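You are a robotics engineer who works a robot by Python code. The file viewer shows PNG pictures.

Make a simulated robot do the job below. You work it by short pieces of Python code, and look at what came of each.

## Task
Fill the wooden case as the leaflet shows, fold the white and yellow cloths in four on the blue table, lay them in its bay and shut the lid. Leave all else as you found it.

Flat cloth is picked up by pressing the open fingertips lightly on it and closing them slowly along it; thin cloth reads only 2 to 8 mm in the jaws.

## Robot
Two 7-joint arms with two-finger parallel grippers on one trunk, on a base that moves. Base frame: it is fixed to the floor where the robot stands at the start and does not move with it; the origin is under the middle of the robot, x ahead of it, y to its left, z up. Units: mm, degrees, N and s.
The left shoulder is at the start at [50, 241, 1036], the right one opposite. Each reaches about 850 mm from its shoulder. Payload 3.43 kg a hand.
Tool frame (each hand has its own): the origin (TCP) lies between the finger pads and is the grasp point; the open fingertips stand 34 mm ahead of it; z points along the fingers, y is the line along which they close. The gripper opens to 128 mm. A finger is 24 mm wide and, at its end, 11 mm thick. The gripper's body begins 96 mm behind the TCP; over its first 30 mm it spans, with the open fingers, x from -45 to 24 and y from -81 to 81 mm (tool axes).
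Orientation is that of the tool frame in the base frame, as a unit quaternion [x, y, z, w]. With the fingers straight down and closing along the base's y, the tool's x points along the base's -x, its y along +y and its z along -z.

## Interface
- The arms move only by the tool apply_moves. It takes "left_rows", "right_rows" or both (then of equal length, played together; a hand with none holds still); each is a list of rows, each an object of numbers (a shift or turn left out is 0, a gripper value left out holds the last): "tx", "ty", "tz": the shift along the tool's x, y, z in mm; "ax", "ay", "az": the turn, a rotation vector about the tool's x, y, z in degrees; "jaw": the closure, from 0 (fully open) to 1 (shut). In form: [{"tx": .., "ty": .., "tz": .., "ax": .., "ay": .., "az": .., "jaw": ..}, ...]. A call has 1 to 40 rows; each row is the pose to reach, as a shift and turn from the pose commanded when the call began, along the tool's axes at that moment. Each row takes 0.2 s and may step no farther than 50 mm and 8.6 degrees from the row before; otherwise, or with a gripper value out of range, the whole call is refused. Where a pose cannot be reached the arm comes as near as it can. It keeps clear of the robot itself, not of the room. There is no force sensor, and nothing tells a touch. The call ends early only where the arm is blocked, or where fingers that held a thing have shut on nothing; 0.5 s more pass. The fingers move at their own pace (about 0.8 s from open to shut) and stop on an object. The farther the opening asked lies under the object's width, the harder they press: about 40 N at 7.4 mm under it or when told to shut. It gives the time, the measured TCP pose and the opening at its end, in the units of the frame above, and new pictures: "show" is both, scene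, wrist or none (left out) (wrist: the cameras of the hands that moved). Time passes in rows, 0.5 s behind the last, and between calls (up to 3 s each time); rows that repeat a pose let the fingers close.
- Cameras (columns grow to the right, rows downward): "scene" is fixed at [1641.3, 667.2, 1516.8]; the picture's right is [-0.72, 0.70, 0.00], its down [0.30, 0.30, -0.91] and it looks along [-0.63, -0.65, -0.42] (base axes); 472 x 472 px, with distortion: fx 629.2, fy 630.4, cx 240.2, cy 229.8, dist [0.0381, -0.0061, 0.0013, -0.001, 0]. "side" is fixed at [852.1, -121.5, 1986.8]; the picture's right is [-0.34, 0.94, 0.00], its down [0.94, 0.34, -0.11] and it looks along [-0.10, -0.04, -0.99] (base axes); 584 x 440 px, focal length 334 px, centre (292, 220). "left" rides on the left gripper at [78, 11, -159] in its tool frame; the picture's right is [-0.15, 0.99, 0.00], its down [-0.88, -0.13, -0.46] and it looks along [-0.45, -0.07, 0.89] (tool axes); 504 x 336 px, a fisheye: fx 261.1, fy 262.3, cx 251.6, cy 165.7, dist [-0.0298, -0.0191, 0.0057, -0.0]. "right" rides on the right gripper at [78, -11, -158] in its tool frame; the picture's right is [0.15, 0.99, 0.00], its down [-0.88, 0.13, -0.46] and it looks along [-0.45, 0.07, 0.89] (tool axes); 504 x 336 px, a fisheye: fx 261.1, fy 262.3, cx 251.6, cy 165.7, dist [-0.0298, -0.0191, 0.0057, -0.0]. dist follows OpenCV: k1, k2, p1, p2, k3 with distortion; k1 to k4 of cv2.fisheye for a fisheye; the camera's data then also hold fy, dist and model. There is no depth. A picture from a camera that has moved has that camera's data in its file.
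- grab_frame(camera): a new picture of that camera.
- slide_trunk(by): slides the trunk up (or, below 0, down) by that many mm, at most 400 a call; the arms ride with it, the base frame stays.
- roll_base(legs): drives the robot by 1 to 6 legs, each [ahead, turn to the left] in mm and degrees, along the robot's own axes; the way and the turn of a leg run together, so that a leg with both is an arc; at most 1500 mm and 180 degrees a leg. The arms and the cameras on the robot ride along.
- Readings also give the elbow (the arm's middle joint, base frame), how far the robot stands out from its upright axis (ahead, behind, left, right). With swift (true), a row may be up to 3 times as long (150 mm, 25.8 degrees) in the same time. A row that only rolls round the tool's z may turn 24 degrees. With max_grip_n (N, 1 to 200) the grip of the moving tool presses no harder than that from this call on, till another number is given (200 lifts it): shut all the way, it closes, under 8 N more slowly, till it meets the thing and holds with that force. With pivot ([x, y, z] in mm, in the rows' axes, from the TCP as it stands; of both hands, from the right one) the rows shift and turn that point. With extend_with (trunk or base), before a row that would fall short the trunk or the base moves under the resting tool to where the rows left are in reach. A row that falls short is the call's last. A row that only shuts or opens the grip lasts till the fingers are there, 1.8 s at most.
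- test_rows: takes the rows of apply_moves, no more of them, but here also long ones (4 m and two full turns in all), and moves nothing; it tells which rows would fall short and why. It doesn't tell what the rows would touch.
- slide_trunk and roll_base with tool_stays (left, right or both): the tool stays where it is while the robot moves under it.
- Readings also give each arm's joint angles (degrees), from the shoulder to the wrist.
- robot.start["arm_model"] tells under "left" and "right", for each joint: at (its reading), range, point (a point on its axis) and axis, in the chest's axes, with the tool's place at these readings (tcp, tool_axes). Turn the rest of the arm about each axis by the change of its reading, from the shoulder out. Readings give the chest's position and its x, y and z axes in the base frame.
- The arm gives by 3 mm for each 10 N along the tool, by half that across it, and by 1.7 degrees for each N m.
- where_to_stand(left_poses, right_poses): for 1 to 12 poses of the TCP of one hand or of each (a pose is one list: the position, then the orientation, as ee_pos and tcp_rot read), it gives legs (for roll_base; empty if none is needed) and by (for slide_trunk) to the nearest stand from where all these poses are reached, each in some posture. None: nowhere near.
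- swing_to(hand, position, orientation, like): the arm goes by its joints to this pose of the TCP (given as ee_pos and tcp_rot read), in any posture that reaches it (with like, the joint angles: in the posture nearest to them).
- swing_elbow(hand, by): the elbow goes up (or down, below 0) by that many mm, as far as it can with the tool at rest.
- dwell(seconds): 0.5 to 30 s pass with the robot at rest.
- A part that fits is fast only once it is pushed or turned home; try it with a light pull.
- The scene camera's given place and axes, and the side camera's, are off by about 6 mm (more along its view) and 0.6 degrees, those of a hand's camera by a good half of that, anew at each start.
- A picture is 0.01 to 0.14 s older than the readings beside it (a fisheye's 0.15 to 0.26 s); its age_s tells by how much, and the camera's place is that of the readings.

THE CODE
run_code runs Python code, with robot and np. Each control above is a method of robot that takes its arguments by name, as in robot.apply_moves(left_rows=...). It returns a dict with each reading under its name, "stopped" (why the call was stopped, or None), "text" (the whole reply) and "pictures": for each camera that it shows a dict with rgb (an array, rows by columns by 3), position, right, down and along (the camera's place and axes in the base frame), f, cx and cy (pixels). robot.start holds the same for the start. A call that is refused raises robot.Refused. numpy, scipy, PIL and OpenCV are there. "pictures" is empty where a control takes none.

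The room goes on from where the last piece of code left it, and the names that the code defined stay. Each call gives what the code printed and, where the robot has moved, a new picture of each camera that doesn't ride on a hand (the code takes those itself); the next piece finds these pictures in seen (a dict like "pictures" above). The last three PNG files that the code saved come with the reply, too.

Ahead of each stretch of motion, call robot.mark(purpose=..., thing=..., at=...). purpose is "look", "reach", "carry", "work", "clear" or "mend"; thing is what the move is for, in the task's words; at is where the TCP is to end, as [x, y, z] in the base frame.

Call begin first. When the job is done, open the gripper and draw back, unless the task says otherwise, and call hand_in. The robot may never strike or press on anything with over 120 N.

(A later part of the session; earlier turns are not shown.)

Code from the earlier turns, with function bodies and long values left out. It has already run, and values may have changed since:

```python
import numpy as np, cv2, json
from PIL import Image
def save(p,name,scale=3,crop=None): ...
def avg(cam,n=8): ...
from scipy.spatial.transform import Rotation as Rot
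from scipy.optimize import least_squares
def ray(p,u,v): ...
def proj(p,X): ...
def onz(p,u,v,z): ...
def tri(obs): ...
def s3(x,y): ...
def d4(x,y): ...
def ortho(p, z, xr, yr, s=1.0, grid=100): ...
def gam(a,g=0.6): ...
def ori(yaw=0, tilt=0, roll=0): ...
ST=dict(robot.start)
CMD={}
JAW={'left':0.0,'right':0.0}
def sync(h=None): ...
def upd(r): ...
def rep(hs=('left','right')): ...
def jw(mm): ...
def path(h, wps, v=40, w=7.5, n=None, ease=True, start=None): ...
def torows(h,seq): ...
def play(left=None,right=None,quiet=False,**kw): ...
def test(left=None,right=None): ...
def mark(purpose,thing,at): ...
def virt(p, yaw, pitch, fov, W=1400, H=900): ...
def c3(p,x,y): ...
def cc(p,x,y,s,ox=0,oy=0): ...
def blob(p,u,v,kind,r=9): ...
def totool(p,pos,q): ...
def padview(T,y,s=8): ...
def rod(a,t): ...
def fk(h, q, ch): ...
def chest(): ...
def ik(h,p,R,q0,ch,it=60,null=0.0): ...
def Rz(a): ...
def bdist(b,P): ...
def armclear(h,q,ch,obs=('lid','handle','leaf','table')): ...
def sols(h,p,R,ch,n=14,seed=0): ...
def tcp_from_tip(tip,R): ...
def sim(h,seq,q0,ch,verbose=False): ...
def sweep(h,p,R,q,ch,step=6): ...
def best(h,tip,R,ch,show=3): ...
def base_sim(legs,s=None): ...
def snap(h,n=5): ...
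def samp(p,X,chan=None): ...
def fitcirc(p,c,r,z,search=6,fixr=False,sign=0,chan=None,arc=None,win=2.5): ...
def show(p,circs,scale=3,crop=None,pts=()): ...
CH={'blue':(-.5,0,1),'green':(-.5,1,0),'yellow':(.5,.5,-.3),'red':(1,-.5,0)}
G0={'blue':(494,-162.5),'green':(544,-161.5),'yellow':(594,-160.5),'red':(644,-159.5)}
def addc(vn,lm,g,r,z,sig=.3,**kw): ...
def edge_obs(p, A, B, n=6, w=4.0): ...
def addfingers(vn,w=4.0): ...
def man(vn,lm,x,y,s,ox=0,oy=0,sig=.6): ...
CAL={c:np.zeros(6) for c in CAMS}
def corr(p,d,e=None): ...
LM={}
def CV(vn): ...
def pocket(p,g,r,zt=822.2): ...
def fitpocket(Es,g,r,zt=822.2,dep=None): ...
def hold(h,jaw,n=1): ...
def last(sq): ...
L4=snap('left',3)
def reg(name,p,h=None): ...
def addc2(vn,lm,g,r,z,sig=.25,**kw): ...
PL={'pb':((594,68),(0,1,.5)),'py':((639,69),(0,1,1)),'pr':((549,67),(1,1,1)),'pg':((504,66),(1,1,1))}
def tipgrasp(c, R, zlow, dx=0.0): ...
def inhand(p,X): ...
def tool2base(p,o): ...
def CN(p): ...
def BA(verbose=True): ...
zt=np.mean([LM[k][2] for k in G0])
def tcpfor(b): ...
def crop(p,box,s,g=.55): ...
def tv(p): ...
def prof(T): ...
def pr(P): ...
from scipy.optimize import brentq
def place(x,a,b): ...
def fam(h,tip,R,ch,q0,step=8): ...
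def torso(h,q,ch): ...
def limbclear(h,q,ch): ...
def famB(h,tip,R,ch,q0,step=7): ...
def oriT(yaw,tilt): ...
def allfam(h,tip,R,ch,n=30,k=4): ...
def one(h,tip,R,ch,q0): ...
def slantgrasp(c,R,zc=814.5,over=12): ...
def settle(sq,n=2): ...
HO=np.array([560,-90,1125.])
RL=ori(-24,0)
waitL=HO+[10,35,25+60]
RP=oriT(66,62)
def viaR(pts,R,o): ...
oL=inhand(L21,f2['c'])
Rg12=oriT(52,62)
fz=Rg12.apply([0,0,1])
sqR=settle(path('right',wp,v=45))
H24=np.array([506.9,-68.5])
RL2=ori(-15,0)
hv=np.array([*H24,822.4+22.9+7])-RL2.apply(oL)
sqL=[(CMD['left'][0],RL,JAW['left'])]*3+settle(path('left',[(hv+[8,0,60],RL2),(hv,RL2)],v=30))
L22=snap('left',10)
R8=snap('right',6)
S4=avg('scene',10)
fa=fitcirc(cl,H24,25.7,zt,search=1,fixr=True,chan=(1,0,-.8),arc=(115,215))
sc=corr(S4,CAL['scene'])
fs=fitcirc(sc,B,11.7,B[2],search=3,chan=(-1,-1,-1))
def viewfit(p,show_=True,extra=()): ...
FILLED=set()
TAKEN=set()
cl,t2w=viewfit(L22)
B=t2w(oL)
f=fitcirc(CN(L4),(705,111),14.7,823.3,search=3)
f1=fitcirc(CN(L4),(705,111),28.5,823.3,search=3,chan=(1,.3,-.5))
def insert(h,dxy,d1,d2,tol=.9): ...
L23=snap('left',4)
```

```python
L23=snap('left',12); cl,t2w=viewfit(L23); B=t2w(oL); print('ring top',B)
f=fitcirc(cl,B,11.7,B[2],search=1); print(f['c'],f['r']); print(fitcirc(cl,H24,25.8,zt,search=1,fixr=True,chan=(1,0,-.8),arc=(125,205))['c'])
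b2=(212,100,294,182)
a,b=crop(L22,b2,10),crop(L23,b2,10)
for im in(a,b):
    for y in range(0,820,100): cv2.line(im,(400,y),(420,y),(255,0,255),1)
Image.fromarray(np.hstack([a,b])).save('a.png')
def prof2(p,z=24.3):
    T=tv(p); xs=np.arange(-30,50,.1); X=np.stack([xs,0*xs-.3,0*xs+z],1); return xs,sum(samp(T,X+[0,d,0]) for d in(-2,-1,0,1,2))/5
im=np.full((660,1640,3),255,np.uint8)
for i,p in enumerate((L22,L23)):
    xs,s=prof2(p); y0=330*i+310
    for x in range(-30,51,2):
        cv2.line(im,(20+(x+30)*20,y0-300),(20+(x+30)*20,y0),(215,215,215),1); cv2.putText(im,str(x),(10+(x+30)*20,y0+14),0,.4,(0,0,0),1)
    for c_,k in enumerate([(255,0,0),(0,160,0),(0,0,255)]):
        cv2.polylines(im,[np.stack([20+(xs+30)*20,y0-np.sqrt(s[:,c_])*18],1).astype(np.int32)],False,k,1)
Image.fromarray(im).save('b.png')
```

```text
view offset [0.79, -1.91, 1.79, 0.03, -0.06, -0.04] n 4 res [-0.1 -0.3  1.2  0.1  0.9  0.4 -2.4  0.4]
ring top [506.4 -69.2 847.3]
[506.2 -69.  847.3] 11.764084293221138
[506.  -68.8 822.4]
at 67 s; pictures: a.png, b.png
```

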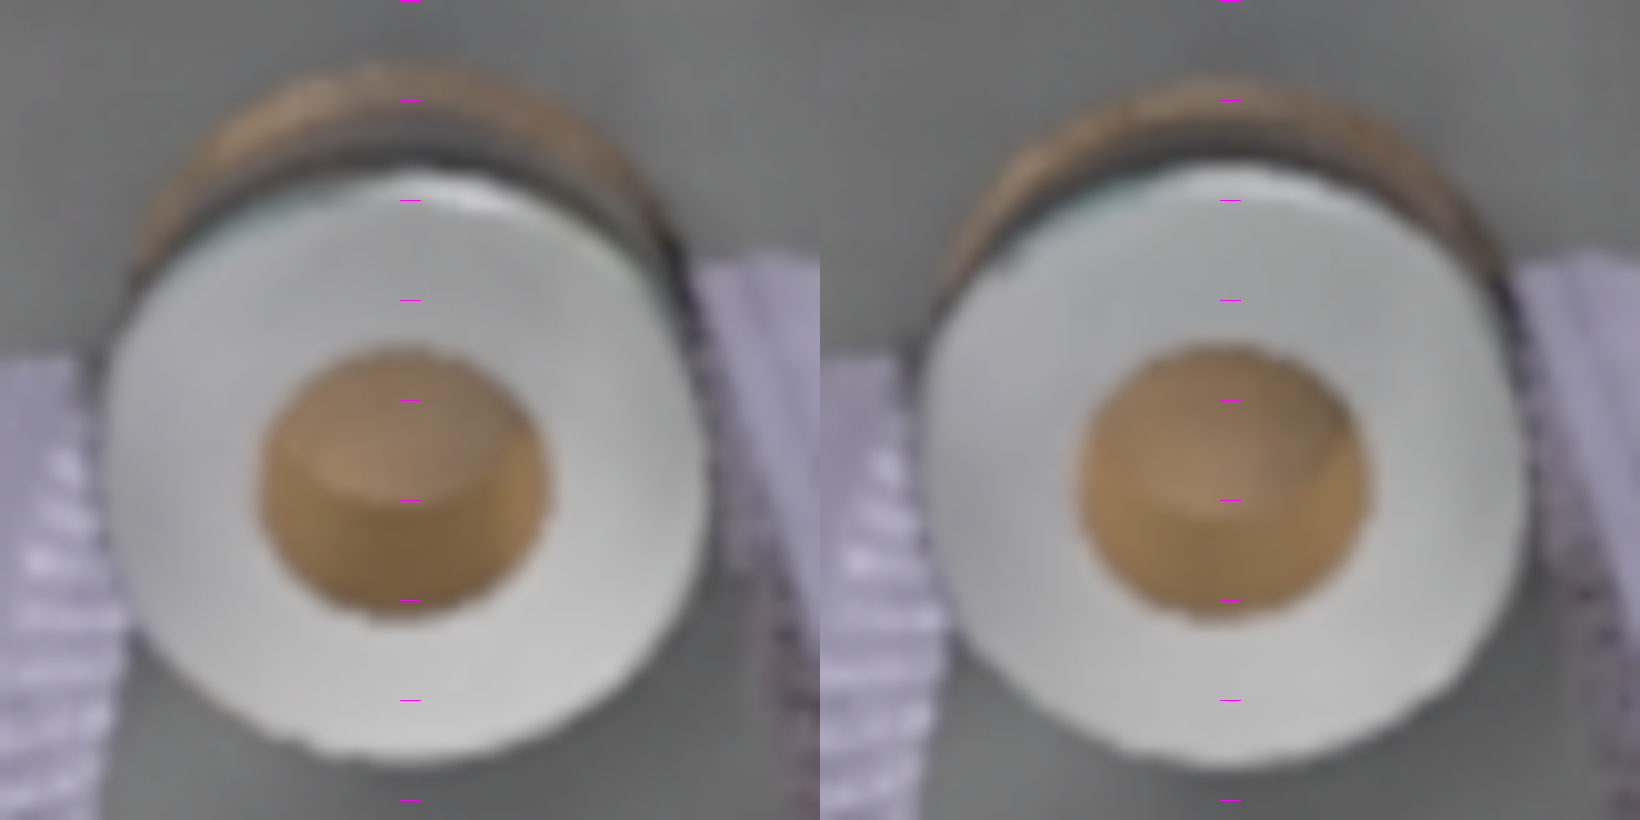

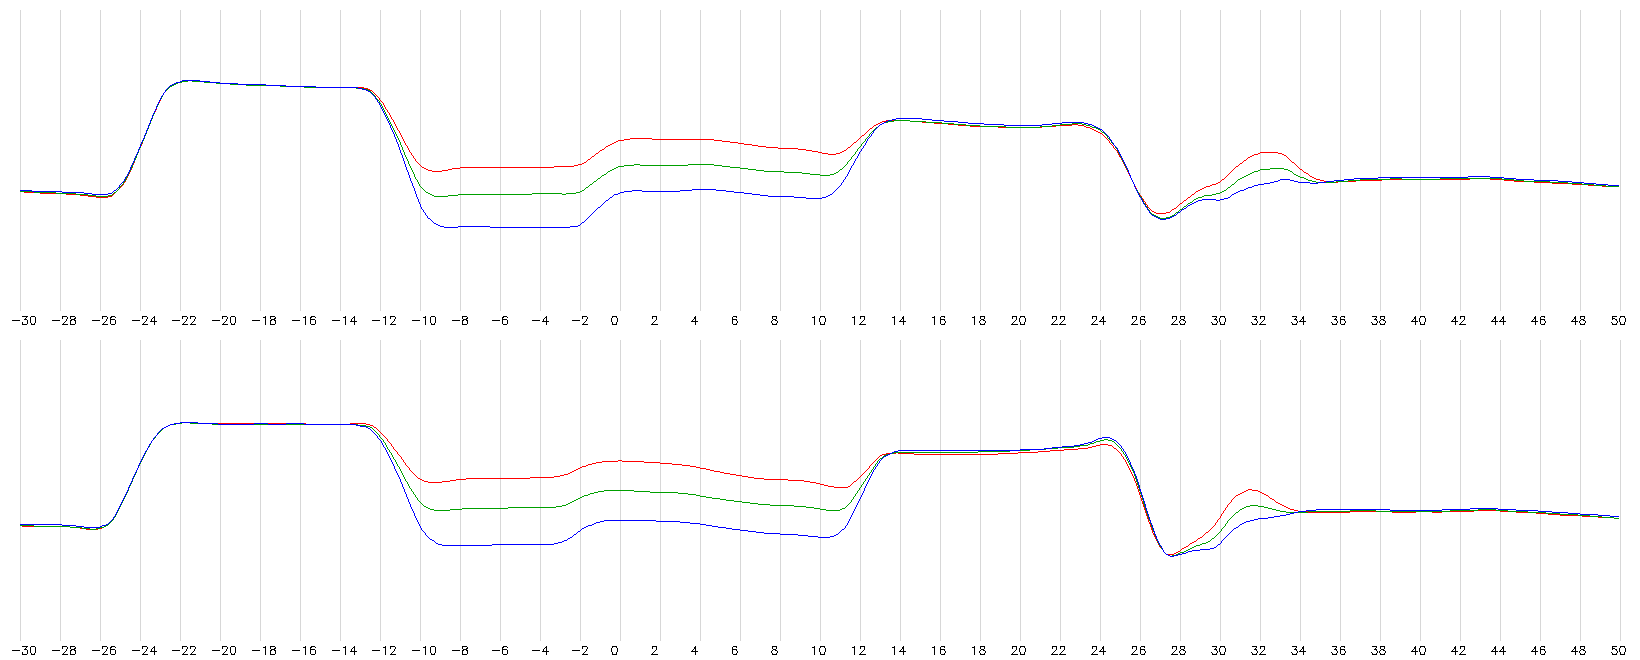

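```python
mark('mend','ring 24',CMD['left'][0])
p0,Rc=CMD['left']; piv=np.array([0,0,30.]); Rn=ori(-15,-2.8); fd=np.array([np.cos(np.radians(-15)),np.sin(np.radians(-15)),0])
a=p0+Rc.apply(piv)-1.2*fd-Rn.apply(piv); J=JAW['left']
play(left=[(a+[0,0,d],Rn,J) for d in(6,5.9,4,2,0.3,0)])
L24=snap('left',10); Image.fromarray(np.hstack([crop(L23,b2,9),crop(L24,b2,9)])).save('a.png')
```

```text
t 68.6 stopped None base [158.7, -101.0, -7.1] chest [158.5, -101.6, 1152.1]
  left [506.8 -67.1 869.3] err [-0.6  0.4  2.7] rot err [-0.3  0.  -0.1] open 48.5 J [105.4, 24.4, -115.4, 118.1, 97.1, -67.2, 80.5] elb [531.0, 208.0, 1221.0]
at 69 s; pictures: scene, side, a.png
```

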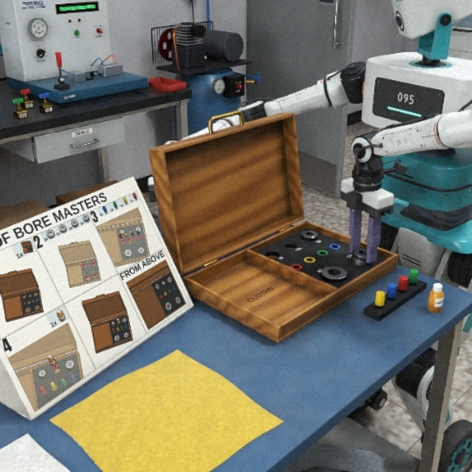

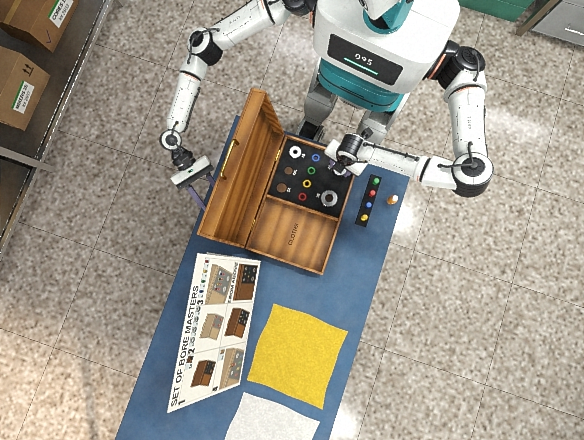

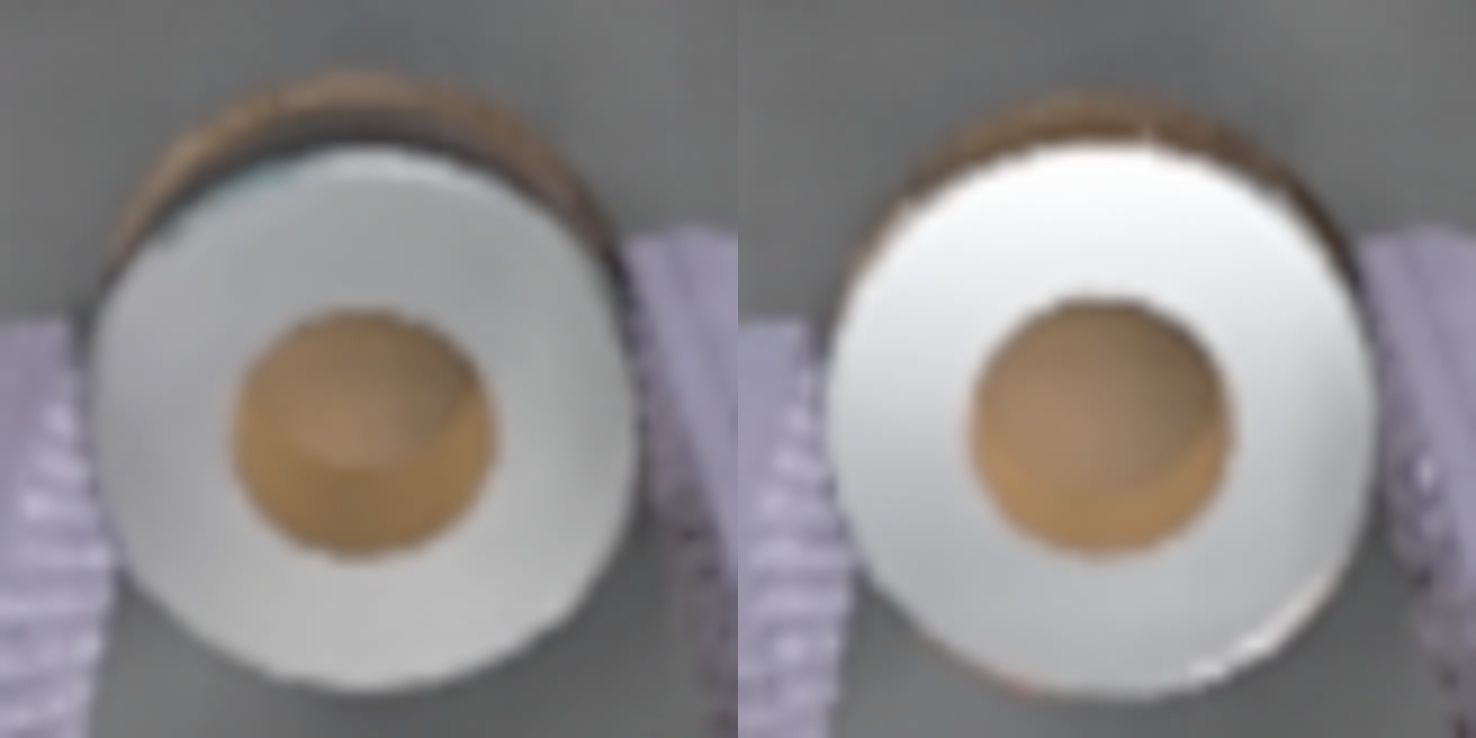

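```python
def plotprof(ps,z=24.3,name='b.png',x0=-30):
    im=np.full((330*len(ps),1640,3),255,np.uint8)
    for i,p in enumerate(ps):
        xs,s=prof2(p,z); y0=330*i+310
        for x in range(-30,51,2):
            cv2.line(im,(20+(x+30)*20,y0-300),(20+(x+30)*20,y0),(215,215,215),1); cv2.putText(im,str(x),(10+(x+30)*20,y0+14),0,.4,(0,0,0),1)
        for c_,k in enumerate([(255,0,0),(0,160,0),(0,0,255)]):
            cv2.polylines(im,[np.stack([20+(xs+30)*20,y0-np.sqrt(s[:,c_])*18],1).astype(np.int32)],False,k,1)
    Image.fromarray(im).save(name)
plotprof([L22,L24]); cl,t2w=viewfit(L24); print(t2w(oL))
S5=avg('scene',12); sc=corr(S5,CAL['scene']); q=dict(sc); q['rgb']=gam(sc['rgb'],.6)
Image.fromarray(np.hstack([show(q,[],14,(335,225,385,275)),show(q,[((*H24,zt),26)],14,(335,225,385,275))])).save('a.png')
```

```text
view offset [0.34, -1.23, 0.91, 0.01, -0.04, -0.01] n 4 res [-0.2 -0.2  1.2 -0.5  1.1  0.4 -2.4  0.8]
[505.8 -68.4 846. ]
at 69 s; pictures: b.png, a.png
```

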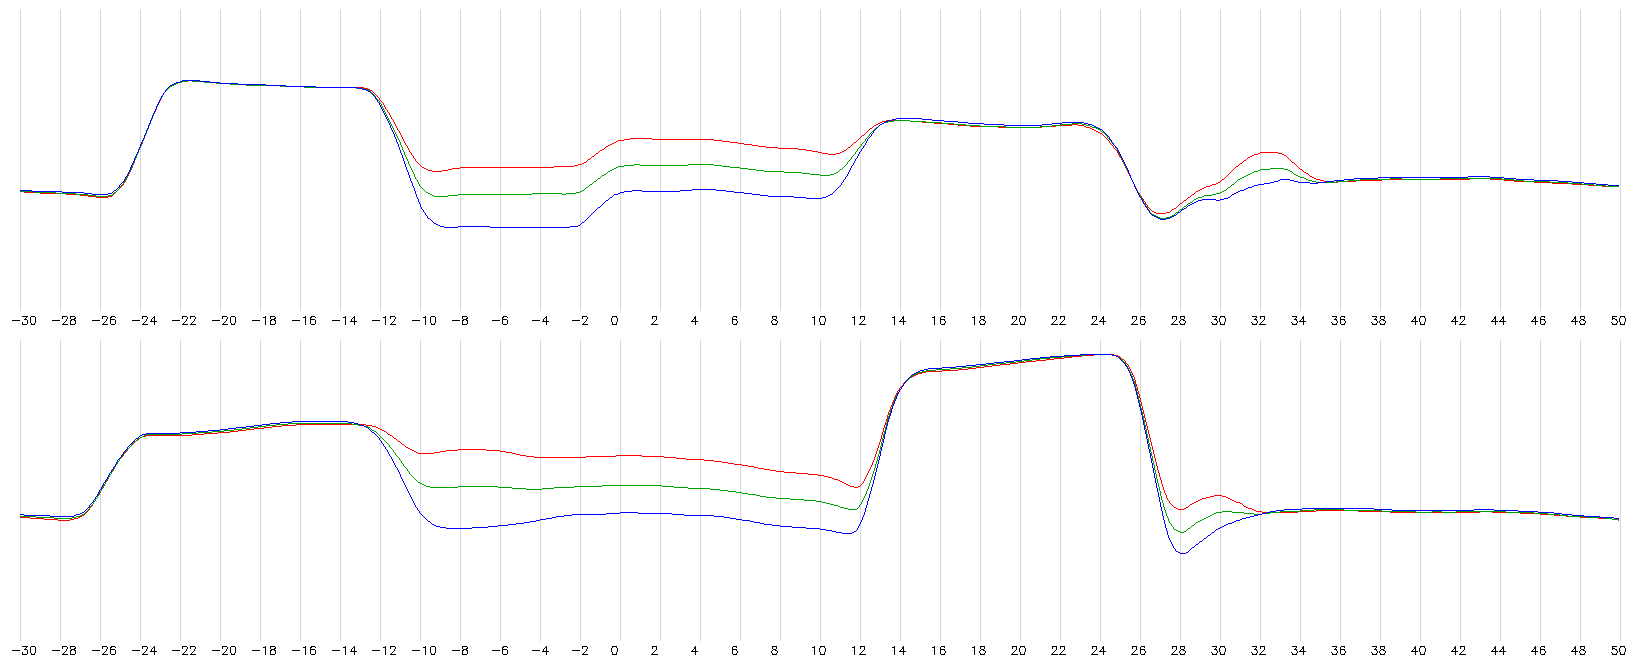

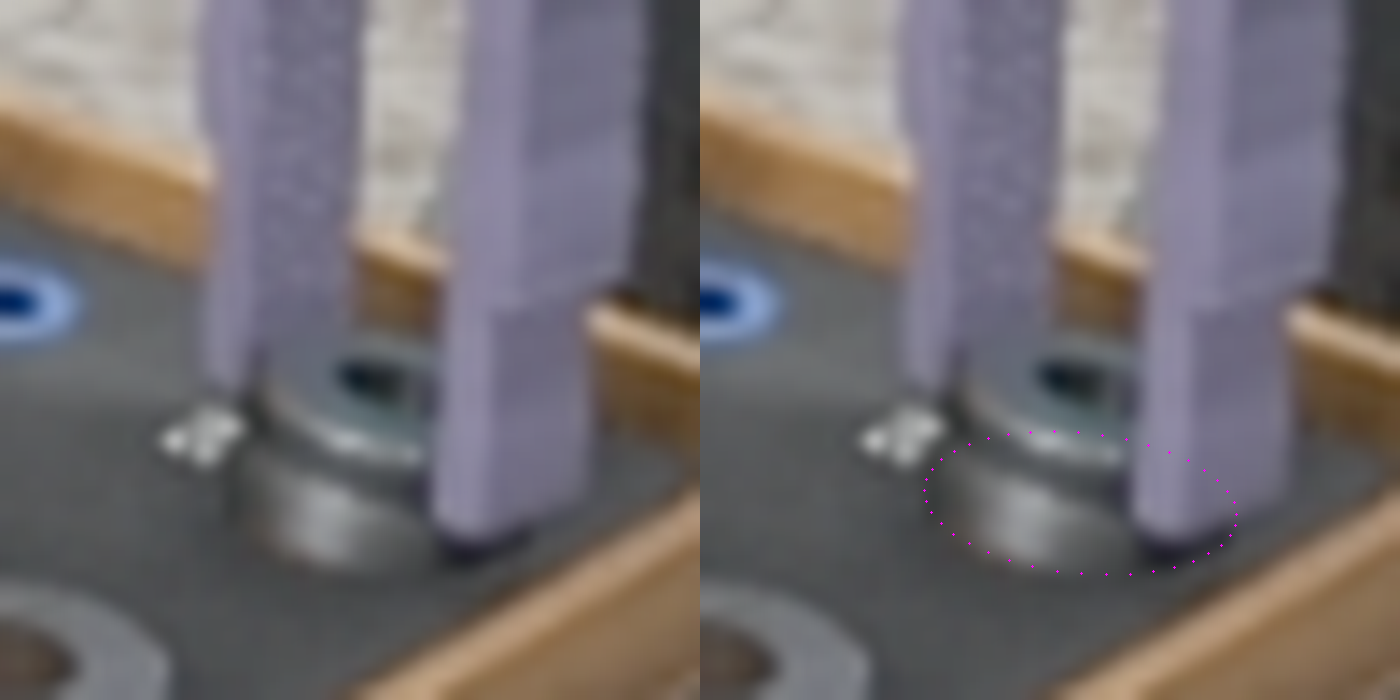

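```python
C=tv(L22)['position'][[0,2]]; u2=np.array([0,-1.]); f2=np.array([-1.,0]); 
def pr(P): return C[0]+(P[0]-C[0])*(24.3-C[1])/(P[1]-C[1])
for z0 in(24.3,25.5):
    o2=np.array([C[0]+(oL[0]+.3-C[0])*(z0-C[1])/(24.3-C[1]),z0])
    e22=[-24.0,-10.8,11.9,25.5]; M=[(brentq(lambda a:pr(o2+a*f2)-e,-40,40),0) for e in e22]
    M.append((brentq(lambda a:pr(o2+a*f2-22.9*u2)+1.1,-40,40),-22.9)); print(np.array(M).T)
    e=[-25.7,-10.9,13.0,26.5,-4.4]
    so=least_squares(lambda x:[(pr(place(x,*m))-ee)/.2 for m,ee in zip(M,e)]+[x[1]/.5,x[2]/.8],[0,0,0]); print(so.x,so.fun*.2)
    for a in(-25,0,25):
        P=place(so.x,a,-22.9); B=t2w([P[0],-.4,P[1]]); print('   ',a,B,'f',round((B[:2]-[506.3,-68.8])@fd[:2],1),'lat',round((B[:2]-[506.3,-68.8])@[-fd[1],fd[0]],1))
X24=so.x
```

```text
[[ 24.5  11.3 -11.4 -25.   11.5]
 [  0.    0.    0.    0.  -22.9]]
[-8.6  0.2  0.3] [ 0.3 -0.2 -0.2  0.2 -0.1  0.1  0.1]
    -25 [483.2 -62.5 821. ] f -23.9 lat 0.1
    0 [507.3 -68.9 823.5] f 1.0 lat 0.1
    25 [531.3 -75.4 826.1] f 25.8 lat 0.1
[[ 24.7  11.4 -11.4 -25.1  11.5]
 [  0.    0.    0.    0.  -22.9]]
[-8.6  0.2  0.3] [ 0.3 -0.2 -0.2  0.2 -0.1  0.1  0.1]
    -25 [483.7 -62.6 819.7] f -23.4 lat 0.1
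    0 [507.7 -69.  822.3] f 1.4 lat 0.1
    25 [531.7 -75.5 824.9] f 26.3 lat 0.1
at 69 s; pictures: none, as the robot has not moved
```

```python
p0,Rc=CMD['left']; piv=np.array([0,0,31.]); Rn=ori(-15,-8.6)
a=p0+Rc.apply(piv)-Rn.apply(piv)
play(left=[(p0+[0,0,6],ori(-15,-4.5),J)]+[(a+[0,0,d],Rn,J) for d in(7.2,7.0,6.8,6.7)])
L25=snap('left',12); cl,t2w=viewfit(L25)
plotprof([L24,L25]); Image.fromarray(np.hstack([crop(L24,b2,9),crop(L25,b2,9)])).save('a.png')
for a_ in(-25,0,25):
    P=place(X24,a_,-22.9); B=t2w([P[0],-.4,P[1]]); print('   ',a_,B,'f',round((B[:2]-[506.3,-68.8])@fd[:2],1),'lat',round((B[:2]-[506.3,-68.8])@[-fd[1],fd[0]],1))
print(fitcirc(cl,H24,25.8,zt,search=1,fixr=True,chan=(1,0,-.8),arc=(125,205))['c'])
```

```text
t 69.7 stopped None base [158.7, -101.0, -7.1] chest [159.2, -101.9, 1152.0]
  left [510.7 -69.  872.8] err [ 0.3 -0.6 -0.2] rot err [0.1 0.1 0. ] open 48.3 J [103.7, 23.5, -113.7, 112.0, 104.4, -71.0, 73.8] elb [534.0, 202.0, 1213.0]
view offset [-0.19, -1.27, 0.54, -0.02, -0.01, 0.01] n 4 res [-0.2 -0.1  0.5 -0.7  1.3 -0.1 -1.6  1.4]
    -25 [482.1 -63.  825.6] f -24.9 lat -0.7
    0 [506.3 -69.5 825.6] f 0.1 lat -0.7
    25 [530.4 -76.  825.6] f 25.1 lat -0.7
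[508.9 -71.4 822.4]
at 70 s; pictures: scene, side, b.png, a.png
```

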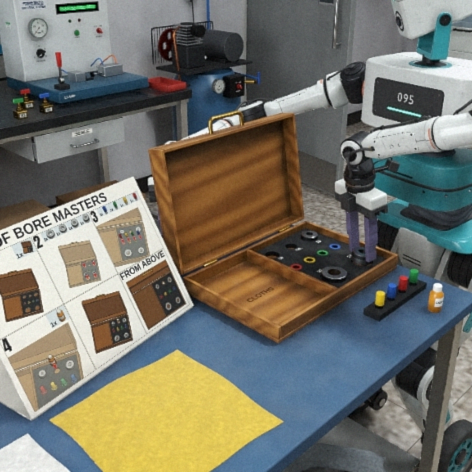

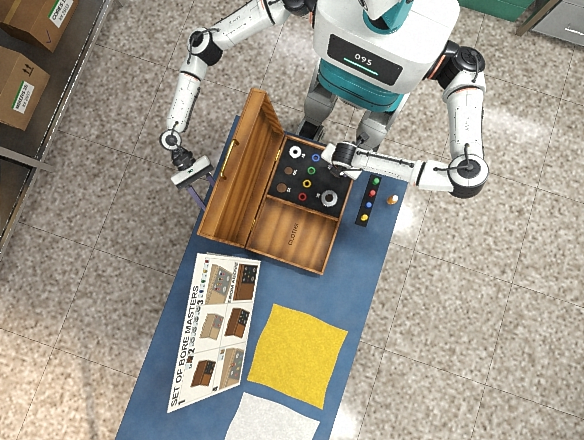

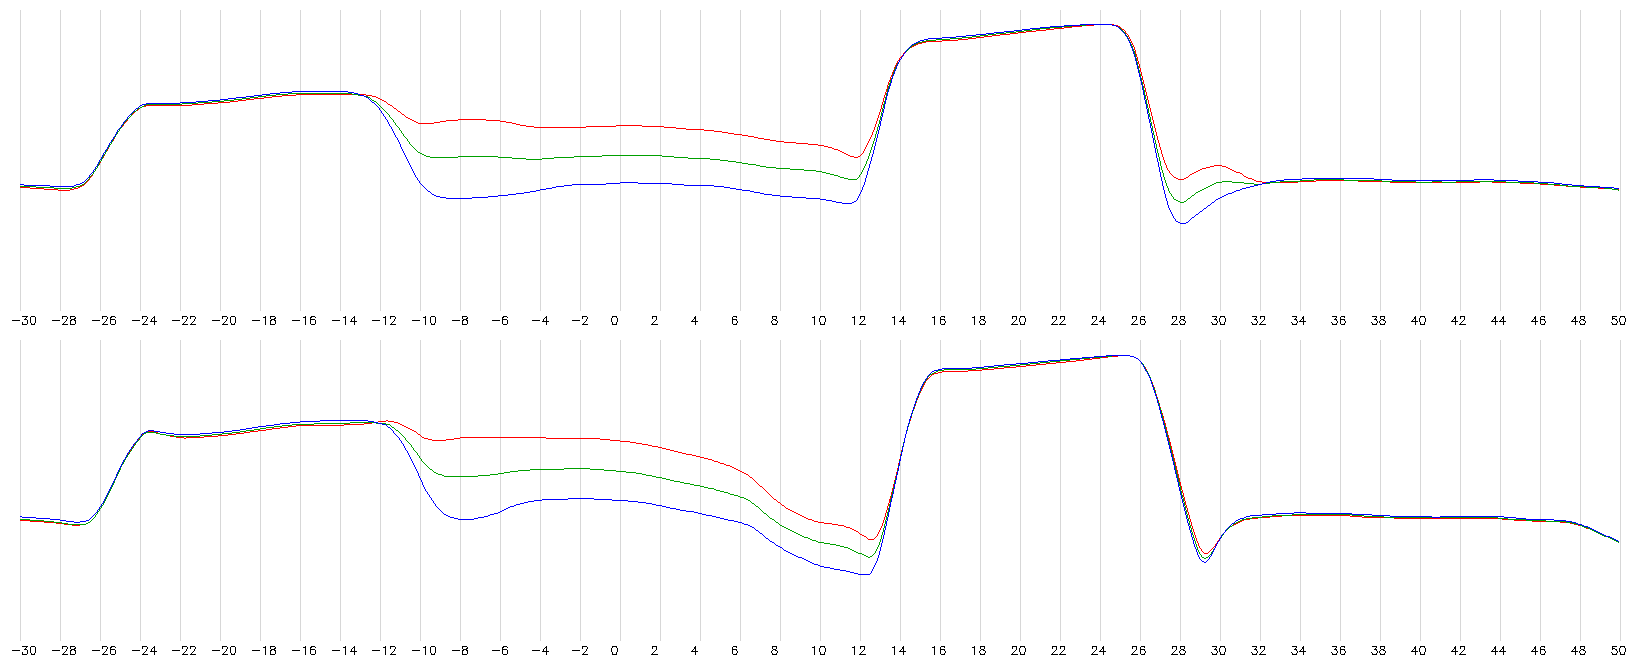

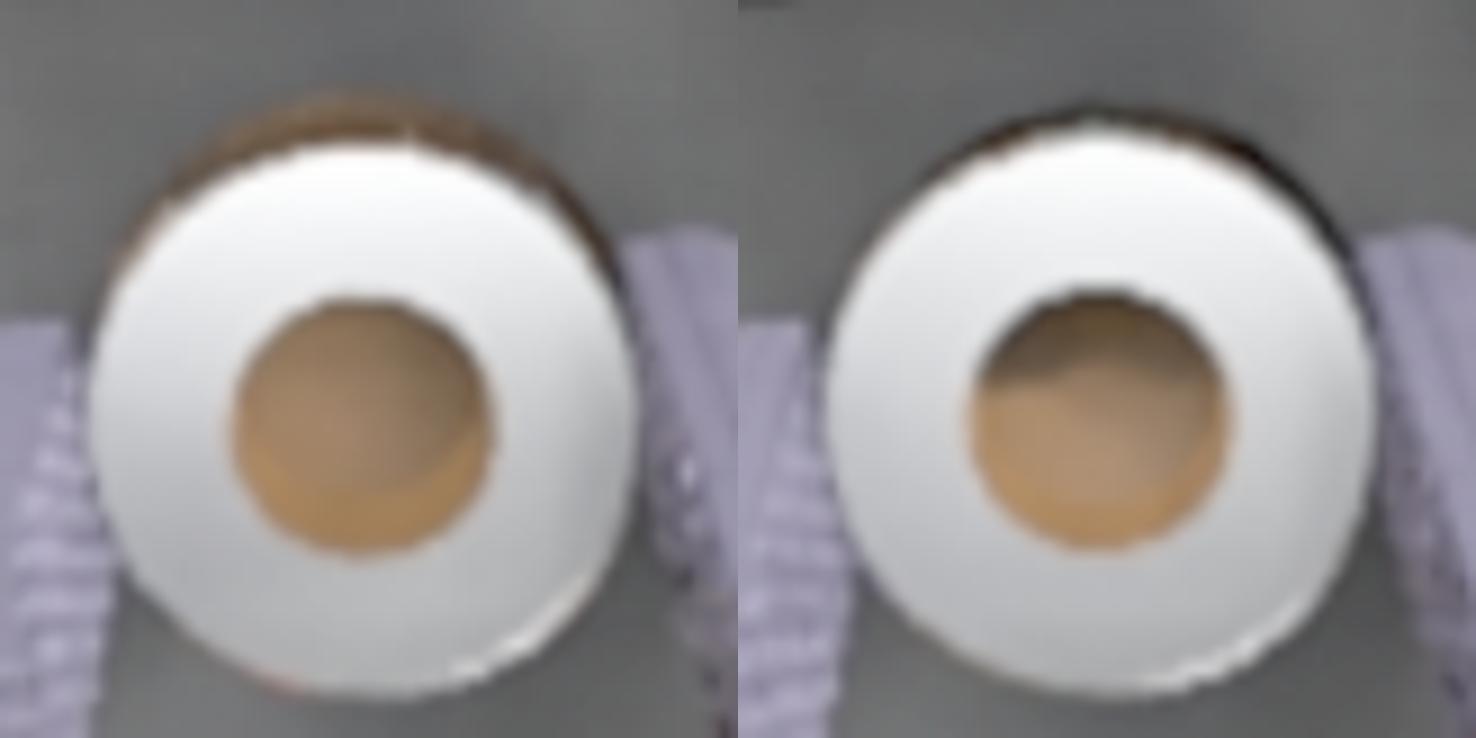

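```python
e=[-25.2,-10.2,13.9,27.7,-5.5]
so=least_squares(lambda x:[(pr(place(x,*m))-ee)/.2 for m,ee in zip(M,e)]+[x[1]/1.,x[2]/1.],[0,0,0]); print(so.x,so.fun*.2); X24=so.x
for a_ in(-25,0,25):
    P=place(X24,a_,-22.9); B=t2w([P[0],-.4,P[1]]); print('   ',a_,B,'f',round((B[:2]-[506.3,-68.8])@fd[:2],1),'lat',round((B[:2]-[506.3,-68.8])@[-fd[1],fd[0]],1))
S6=avg('scene',14); sc=corr(S6,CAL['scene']); q=dict(sc); q['rgb']=gam(sc['rgb'],.6)
D6=avg('side',14); sd=corr(D6,CAL['side']); q2=dict(sd); q2['rgb']=gam(sd['rgb'],.8)
P=place(X24,0,0); Tp=t2w([P[0],-.4,P[1]]); P=place(X24,0,-22.9); Bt=t2w([P[0],-.4,P[1]]); print(Tp,Bt)
Image.fromarray(np.hstack([show(q,[],14,(335,225,385,275)),show(q,[((*H24,zt),26),(Tp,12),(Tp,25)],14,(335,225,385,275))])).save('a.png')
q=dict(cl); q['rgb']=gam(cl['rgb'],.6)
Image.fromarray(show(q,[((506.3,-68.8,zt),25.9)],12,b2)).save('b.png')
```

```text
[-13.2  -0.3  -0.1] [ 0.1 -0.2 -0.   0.1 -0.  -0.1 -0. ]
    -25 [483.1 -63.3 823.3] f -23.8 lat -0.7
    0 [507.2 -69.8 825.3] f 1.1 lat -0.7
    25 [531.3 -76.2 827.3] f 26.0 lat -0.7
[505.5 -69.3 848.1] [507.2 -69.8 825.3]
at 70 s; pictures: a.png, b.png
```

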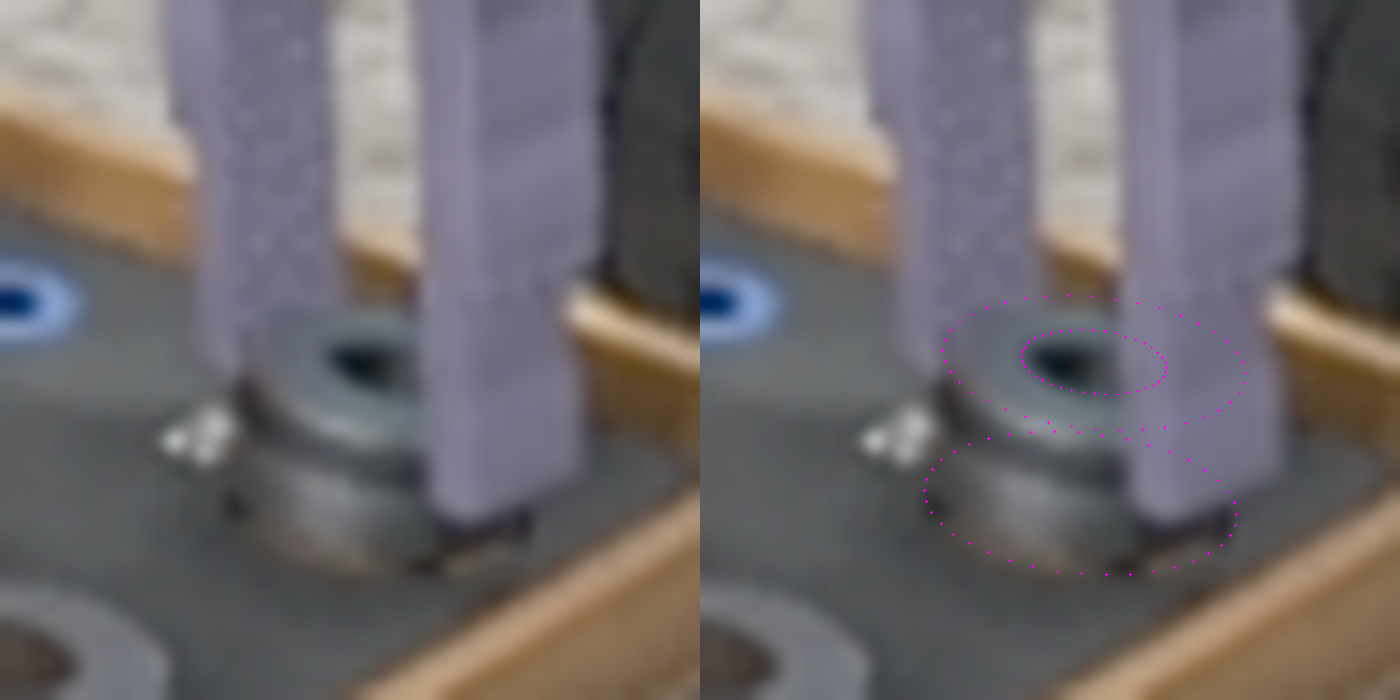

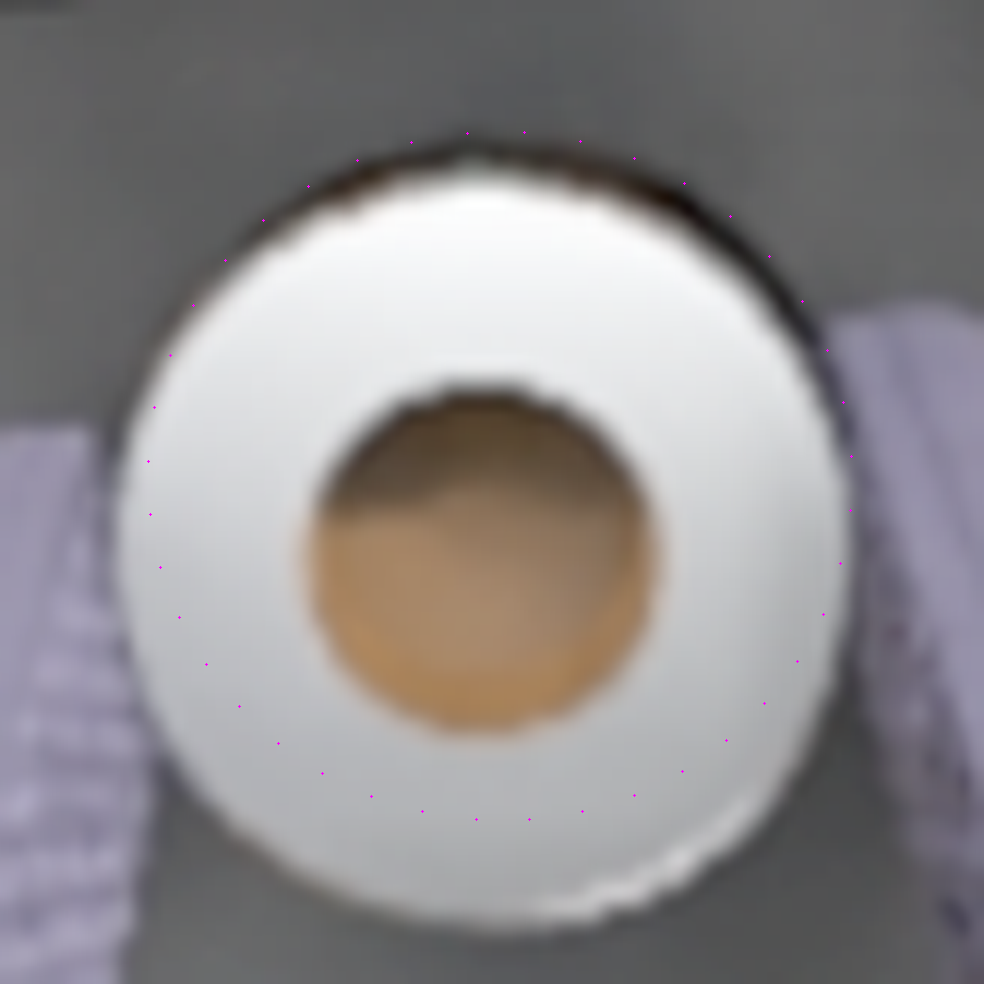

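```python
p0,Rc=CMD['left']; P=place(X24,0,-22.9); ob=np.array([P[0],-.4,P[1]]); w=p0+Rc.apply(ob); lat=np.array([-fd[1],fd[0],0])
st=[(0,.7,-1.0,-8.6),(-.3,.7,-2.4,-8.6),(-1.9,.7,-2.9,-8.6),(-2.0,.7,-4.2,-9.5),(-1.8,.7,-6,-11),(-1.6,.7,-7.5,-12),(-1.6,.7,-7.7,-12.1)]
sq=[(w+a*fd+b*lat+[0,0,c_]-ori(-15,t).apply(ob),ori(-15,t),J) for a,b,c_,t in st]
play(left=sq)
L26=snap('left',8); Image.fromarray(np.hstack([crop(L25,b2,9),crop(L26,b2,9)])).save('a.png')
```

```text
t 71.3 stopped None base [158.7, -101.0, -7.1] chest [159.2, -101.8, 1152.0]
  left [512.1 -68.4 864.4] err [ 0.2 -0.4 -0.6] rot err [-0.2 -0.  -0. ] open 48.1 J [101.6, 23.0, -113.6, 108.5, 106.7, -72.2, 70.4] elb [537.0, 200.0, 1203.0]
at 71 s; pictures: scene, side, a.png
```

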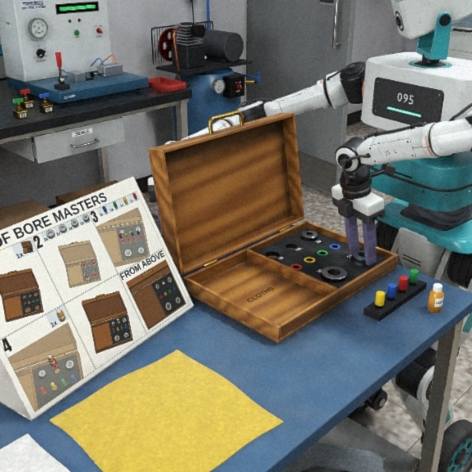

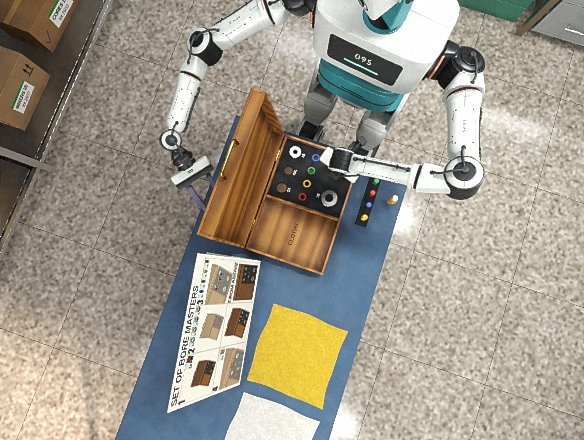

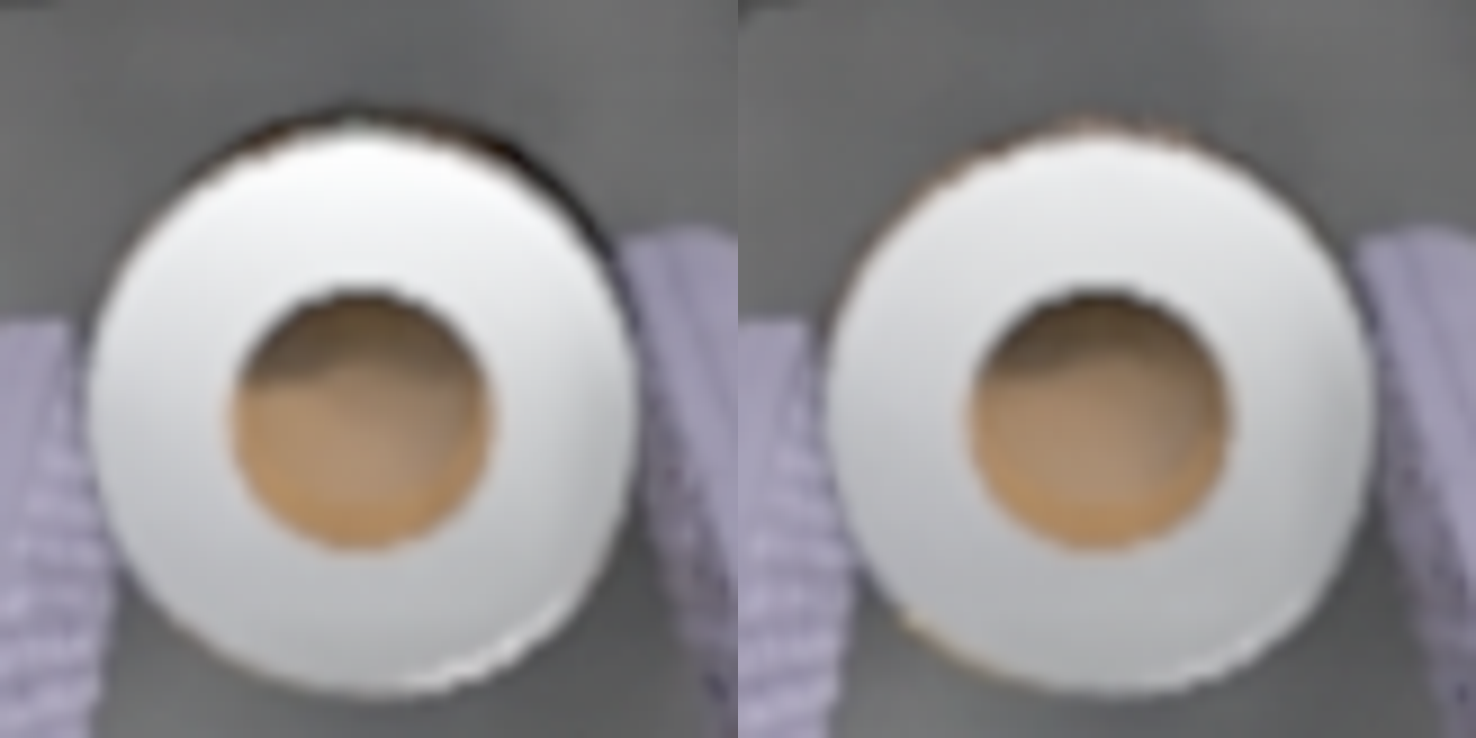

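```python
p0,Rc=CMD['left']; mark('carry','ring 24',p0-[0,0,5])
play(left=[(p0+[0,0,-d],Rc,J) for d in(2.6,5)])
assert ST['left_ee_pos'][2]-CMD['left'][0][2]<2
mark('clear','ring 24',waitL)
play(left=hold('left',jw(58)),quiet=True)
p=CN(R8); c12=onz(*cc(p,502,928-672,2),823.3); f=fitcirc(p,c12,5.8,823.3,search=2,chan=(-1,-.5,0),win=1.5); print(c12,f['c'],f['r'])
g12=slantgrasp(f['c'],Rg12,814.5,11)
sqR=settle(path('right',[(g12-38*fz+[0,0,4],Rg12,jw(52)),(g12,Rg12,jw(50))],v=25))
p1=CMD['left'][0]
sqL=path('left',[(p1+[0,0,35],Rc),(waitL,RL,jw(52))],v=45)
mark('reach','ring 12',g12)
play(left=sqL,right=sqR)
R9=snap('right',6); p=CN(R9); f=fitcirc(p,f['c'],5.8,823.3,search=3,chan=(-1,-.5,0),win=1.5); print(f['c'],f['r'],inhand(R9,f['c']))
L27=snap('left',4); save(np.vstack([L27['rgb'],R9['rgb']]),'a.png',2)
```

```text
t 72.0 stopped None base [158.7, -101.0, -7.1] chest [159.0, -102.0, 1152.1]
  left [512.3 -68.5 861. ] err [ 0.4 -0.5  1. ] rot err [-0.1 -0.  -0. ] open 48.1 J [101.1, 22.8, -113.9, 108.2, 106.3, -72.0, 70.3] elb [538.0, 198.0, 1201.0]
[ 824.3 -362.6  823.3] [ 824.7 -362.2  823.3] 5.501430171230497
t 75.6 stopped None base [158.7, -101.0, -7.1] chest [159.1, -101.8, 1150.9]
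  left [ 570.3  -54.4 1208.6] err [ 0.3  0.6 -1.4] rot err [-0.1  0.1  0.2] open 52.2 J [131.7, 23.7, -92.7, 83.8, 127.5, -107.2, 48.2] elb [468.0, 210.0, 1344.0]
  right [ 813.1 -377.3  830.4] err [ 0.1 -0.1 -0.1] rot err [0.2 0.1 0.2] open 52.0 J [58.3, 32.2, -62.3, 43.1, -50.8, 50.7, -83.5] elb [395.0, -525.0, 1016.0]
[ 824.5 -362.5  823.3] 5.63613120878019 [ 2.5 -0.1 19.8]
at 76 s; pictures: scene, side, a.png
```

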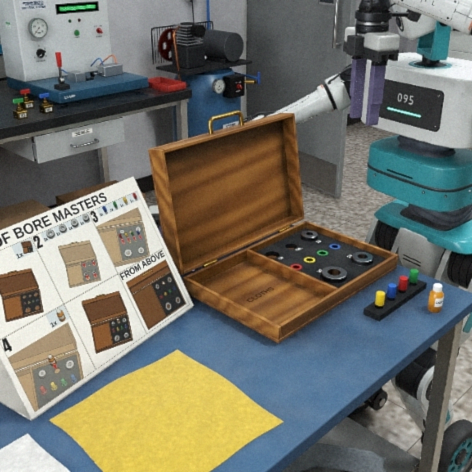

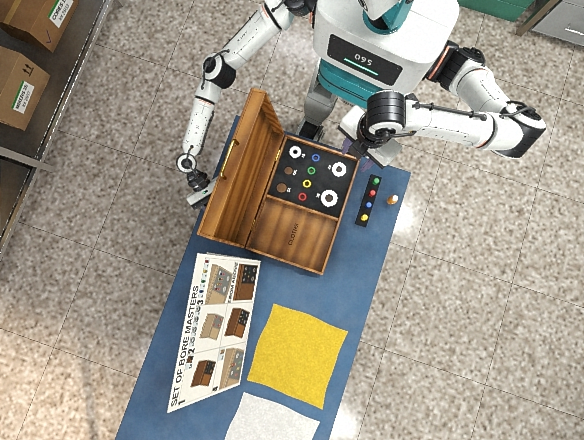

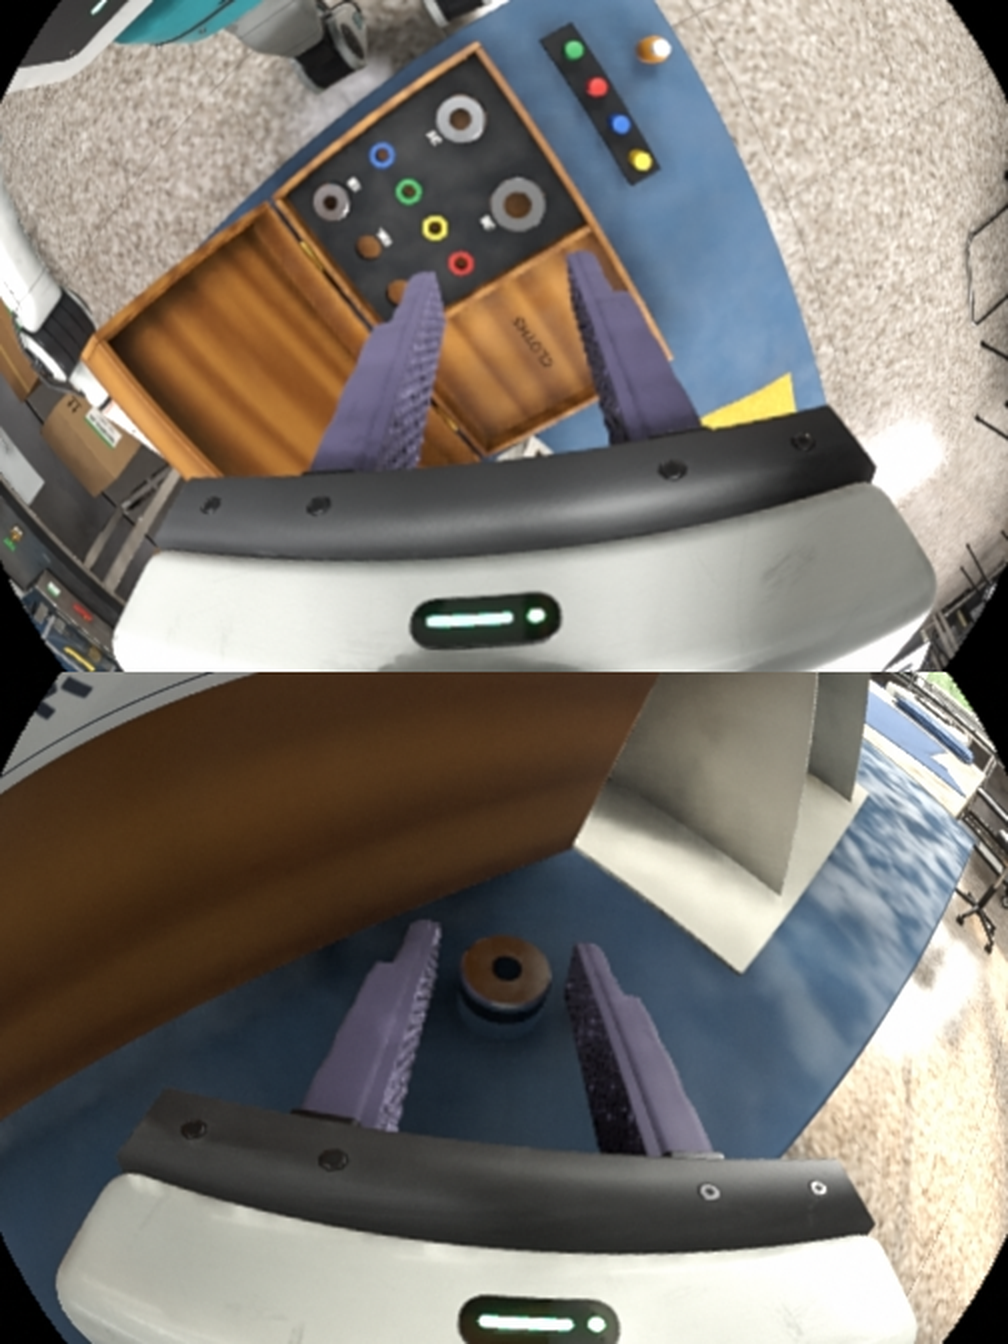

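```python
play(right=hold('right',jw(24)))
assert 30<ST['right_opening']<37
o12=inhand(R9,f['c'])
wp=viaR([(805,-392,848)],Rg12,o12)+viaR([(690,-460,980)],oriT(58,62),o12)+viaR([(580,-455,1140),(555,-340,1187),(557,-190,1150),HO],RP,o12)
sqR=settle(path('right',wp,v=45)); ch=chest(); o=sim('right',sqR,ST['right_joint angles'],ch)
print([(x[4][0],limbclear('right',x[0],ch)) for x in o])
assert min(x[4][0] for x in o)>30
mark('carry','ring 12',sqR[-1][0])
play(right=sqR)
L28=snap('left',8); R10=snap('right',8); save(np.vstack([L28['rgb'],R10['rgb']]),'a.png',2)
c=tool2base(R10,o12); print('ring by right',c)
f=fitcirc(CN(R10),c,5.8,c[2],search=3,win=1.5); print(f['c'],f['r'],f['res'])
f2=fitcirc(CN(L28),c,5.8,c[2],search=4,win=1.5); print('by left',f2['c'],f2['r'],f2['res'])
print(tri([(CN(R10),*f['uv']),(CN(L28),*f2['uv'])]))
```

```text
t 76.4 stopped None base [158.7, -101.0, -7.1] chest [159.0, -102.0, 1150.9]
  right [ 813.1 -377.3  830.2] err [ 0.1 -0.1 -0.3] rot err [0.2 0.1 0.2] open 32.4 J [58.3, 32.2, -62.3, 43.1, -50.8, 50.7, -83.5] elb [395.0, -525.0, 1016.0]
[(49, 111), (74, 134), (93, 153), (108, 169), (118, 183), (120, 193), (117, 202), (116, 208), (126, 213), (143, 215), (155, 216), (143, 217), (118, 215), (100, 199), (87, 174), (63, 146), (43, 117), (46, 94), (55, 75), (56, 58), (50, 50), (50, 50)]
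t 81.2 stopped None base [158.7, -101.0, -7.1] chest [159.1, -101.9, 1151.8]
  right [ 552.  -106.8 1132.1] err [-0.5  0.3 -0. ] rot err [-0.1 -0.1  0.1] open 32.4 J [88.7, 43.2, -68.8, 127.3, -93.6, 46.4, 16.7] elb [392.0, -574.0, 1153.0]
ring by right [ 559.5  -89.7 1125. ]
[ 559.   -89.2 1125. ] 5.777891010458928 0.05681219143895566
by left [ 559.9  -90.7 1125. ] 5.824831249095232 0.13528539842056642
(array([ 559. ,  -90.2, 1126.3]), [0.6, 0.6])
at 81 s; pictures: scene, side, a.png
```

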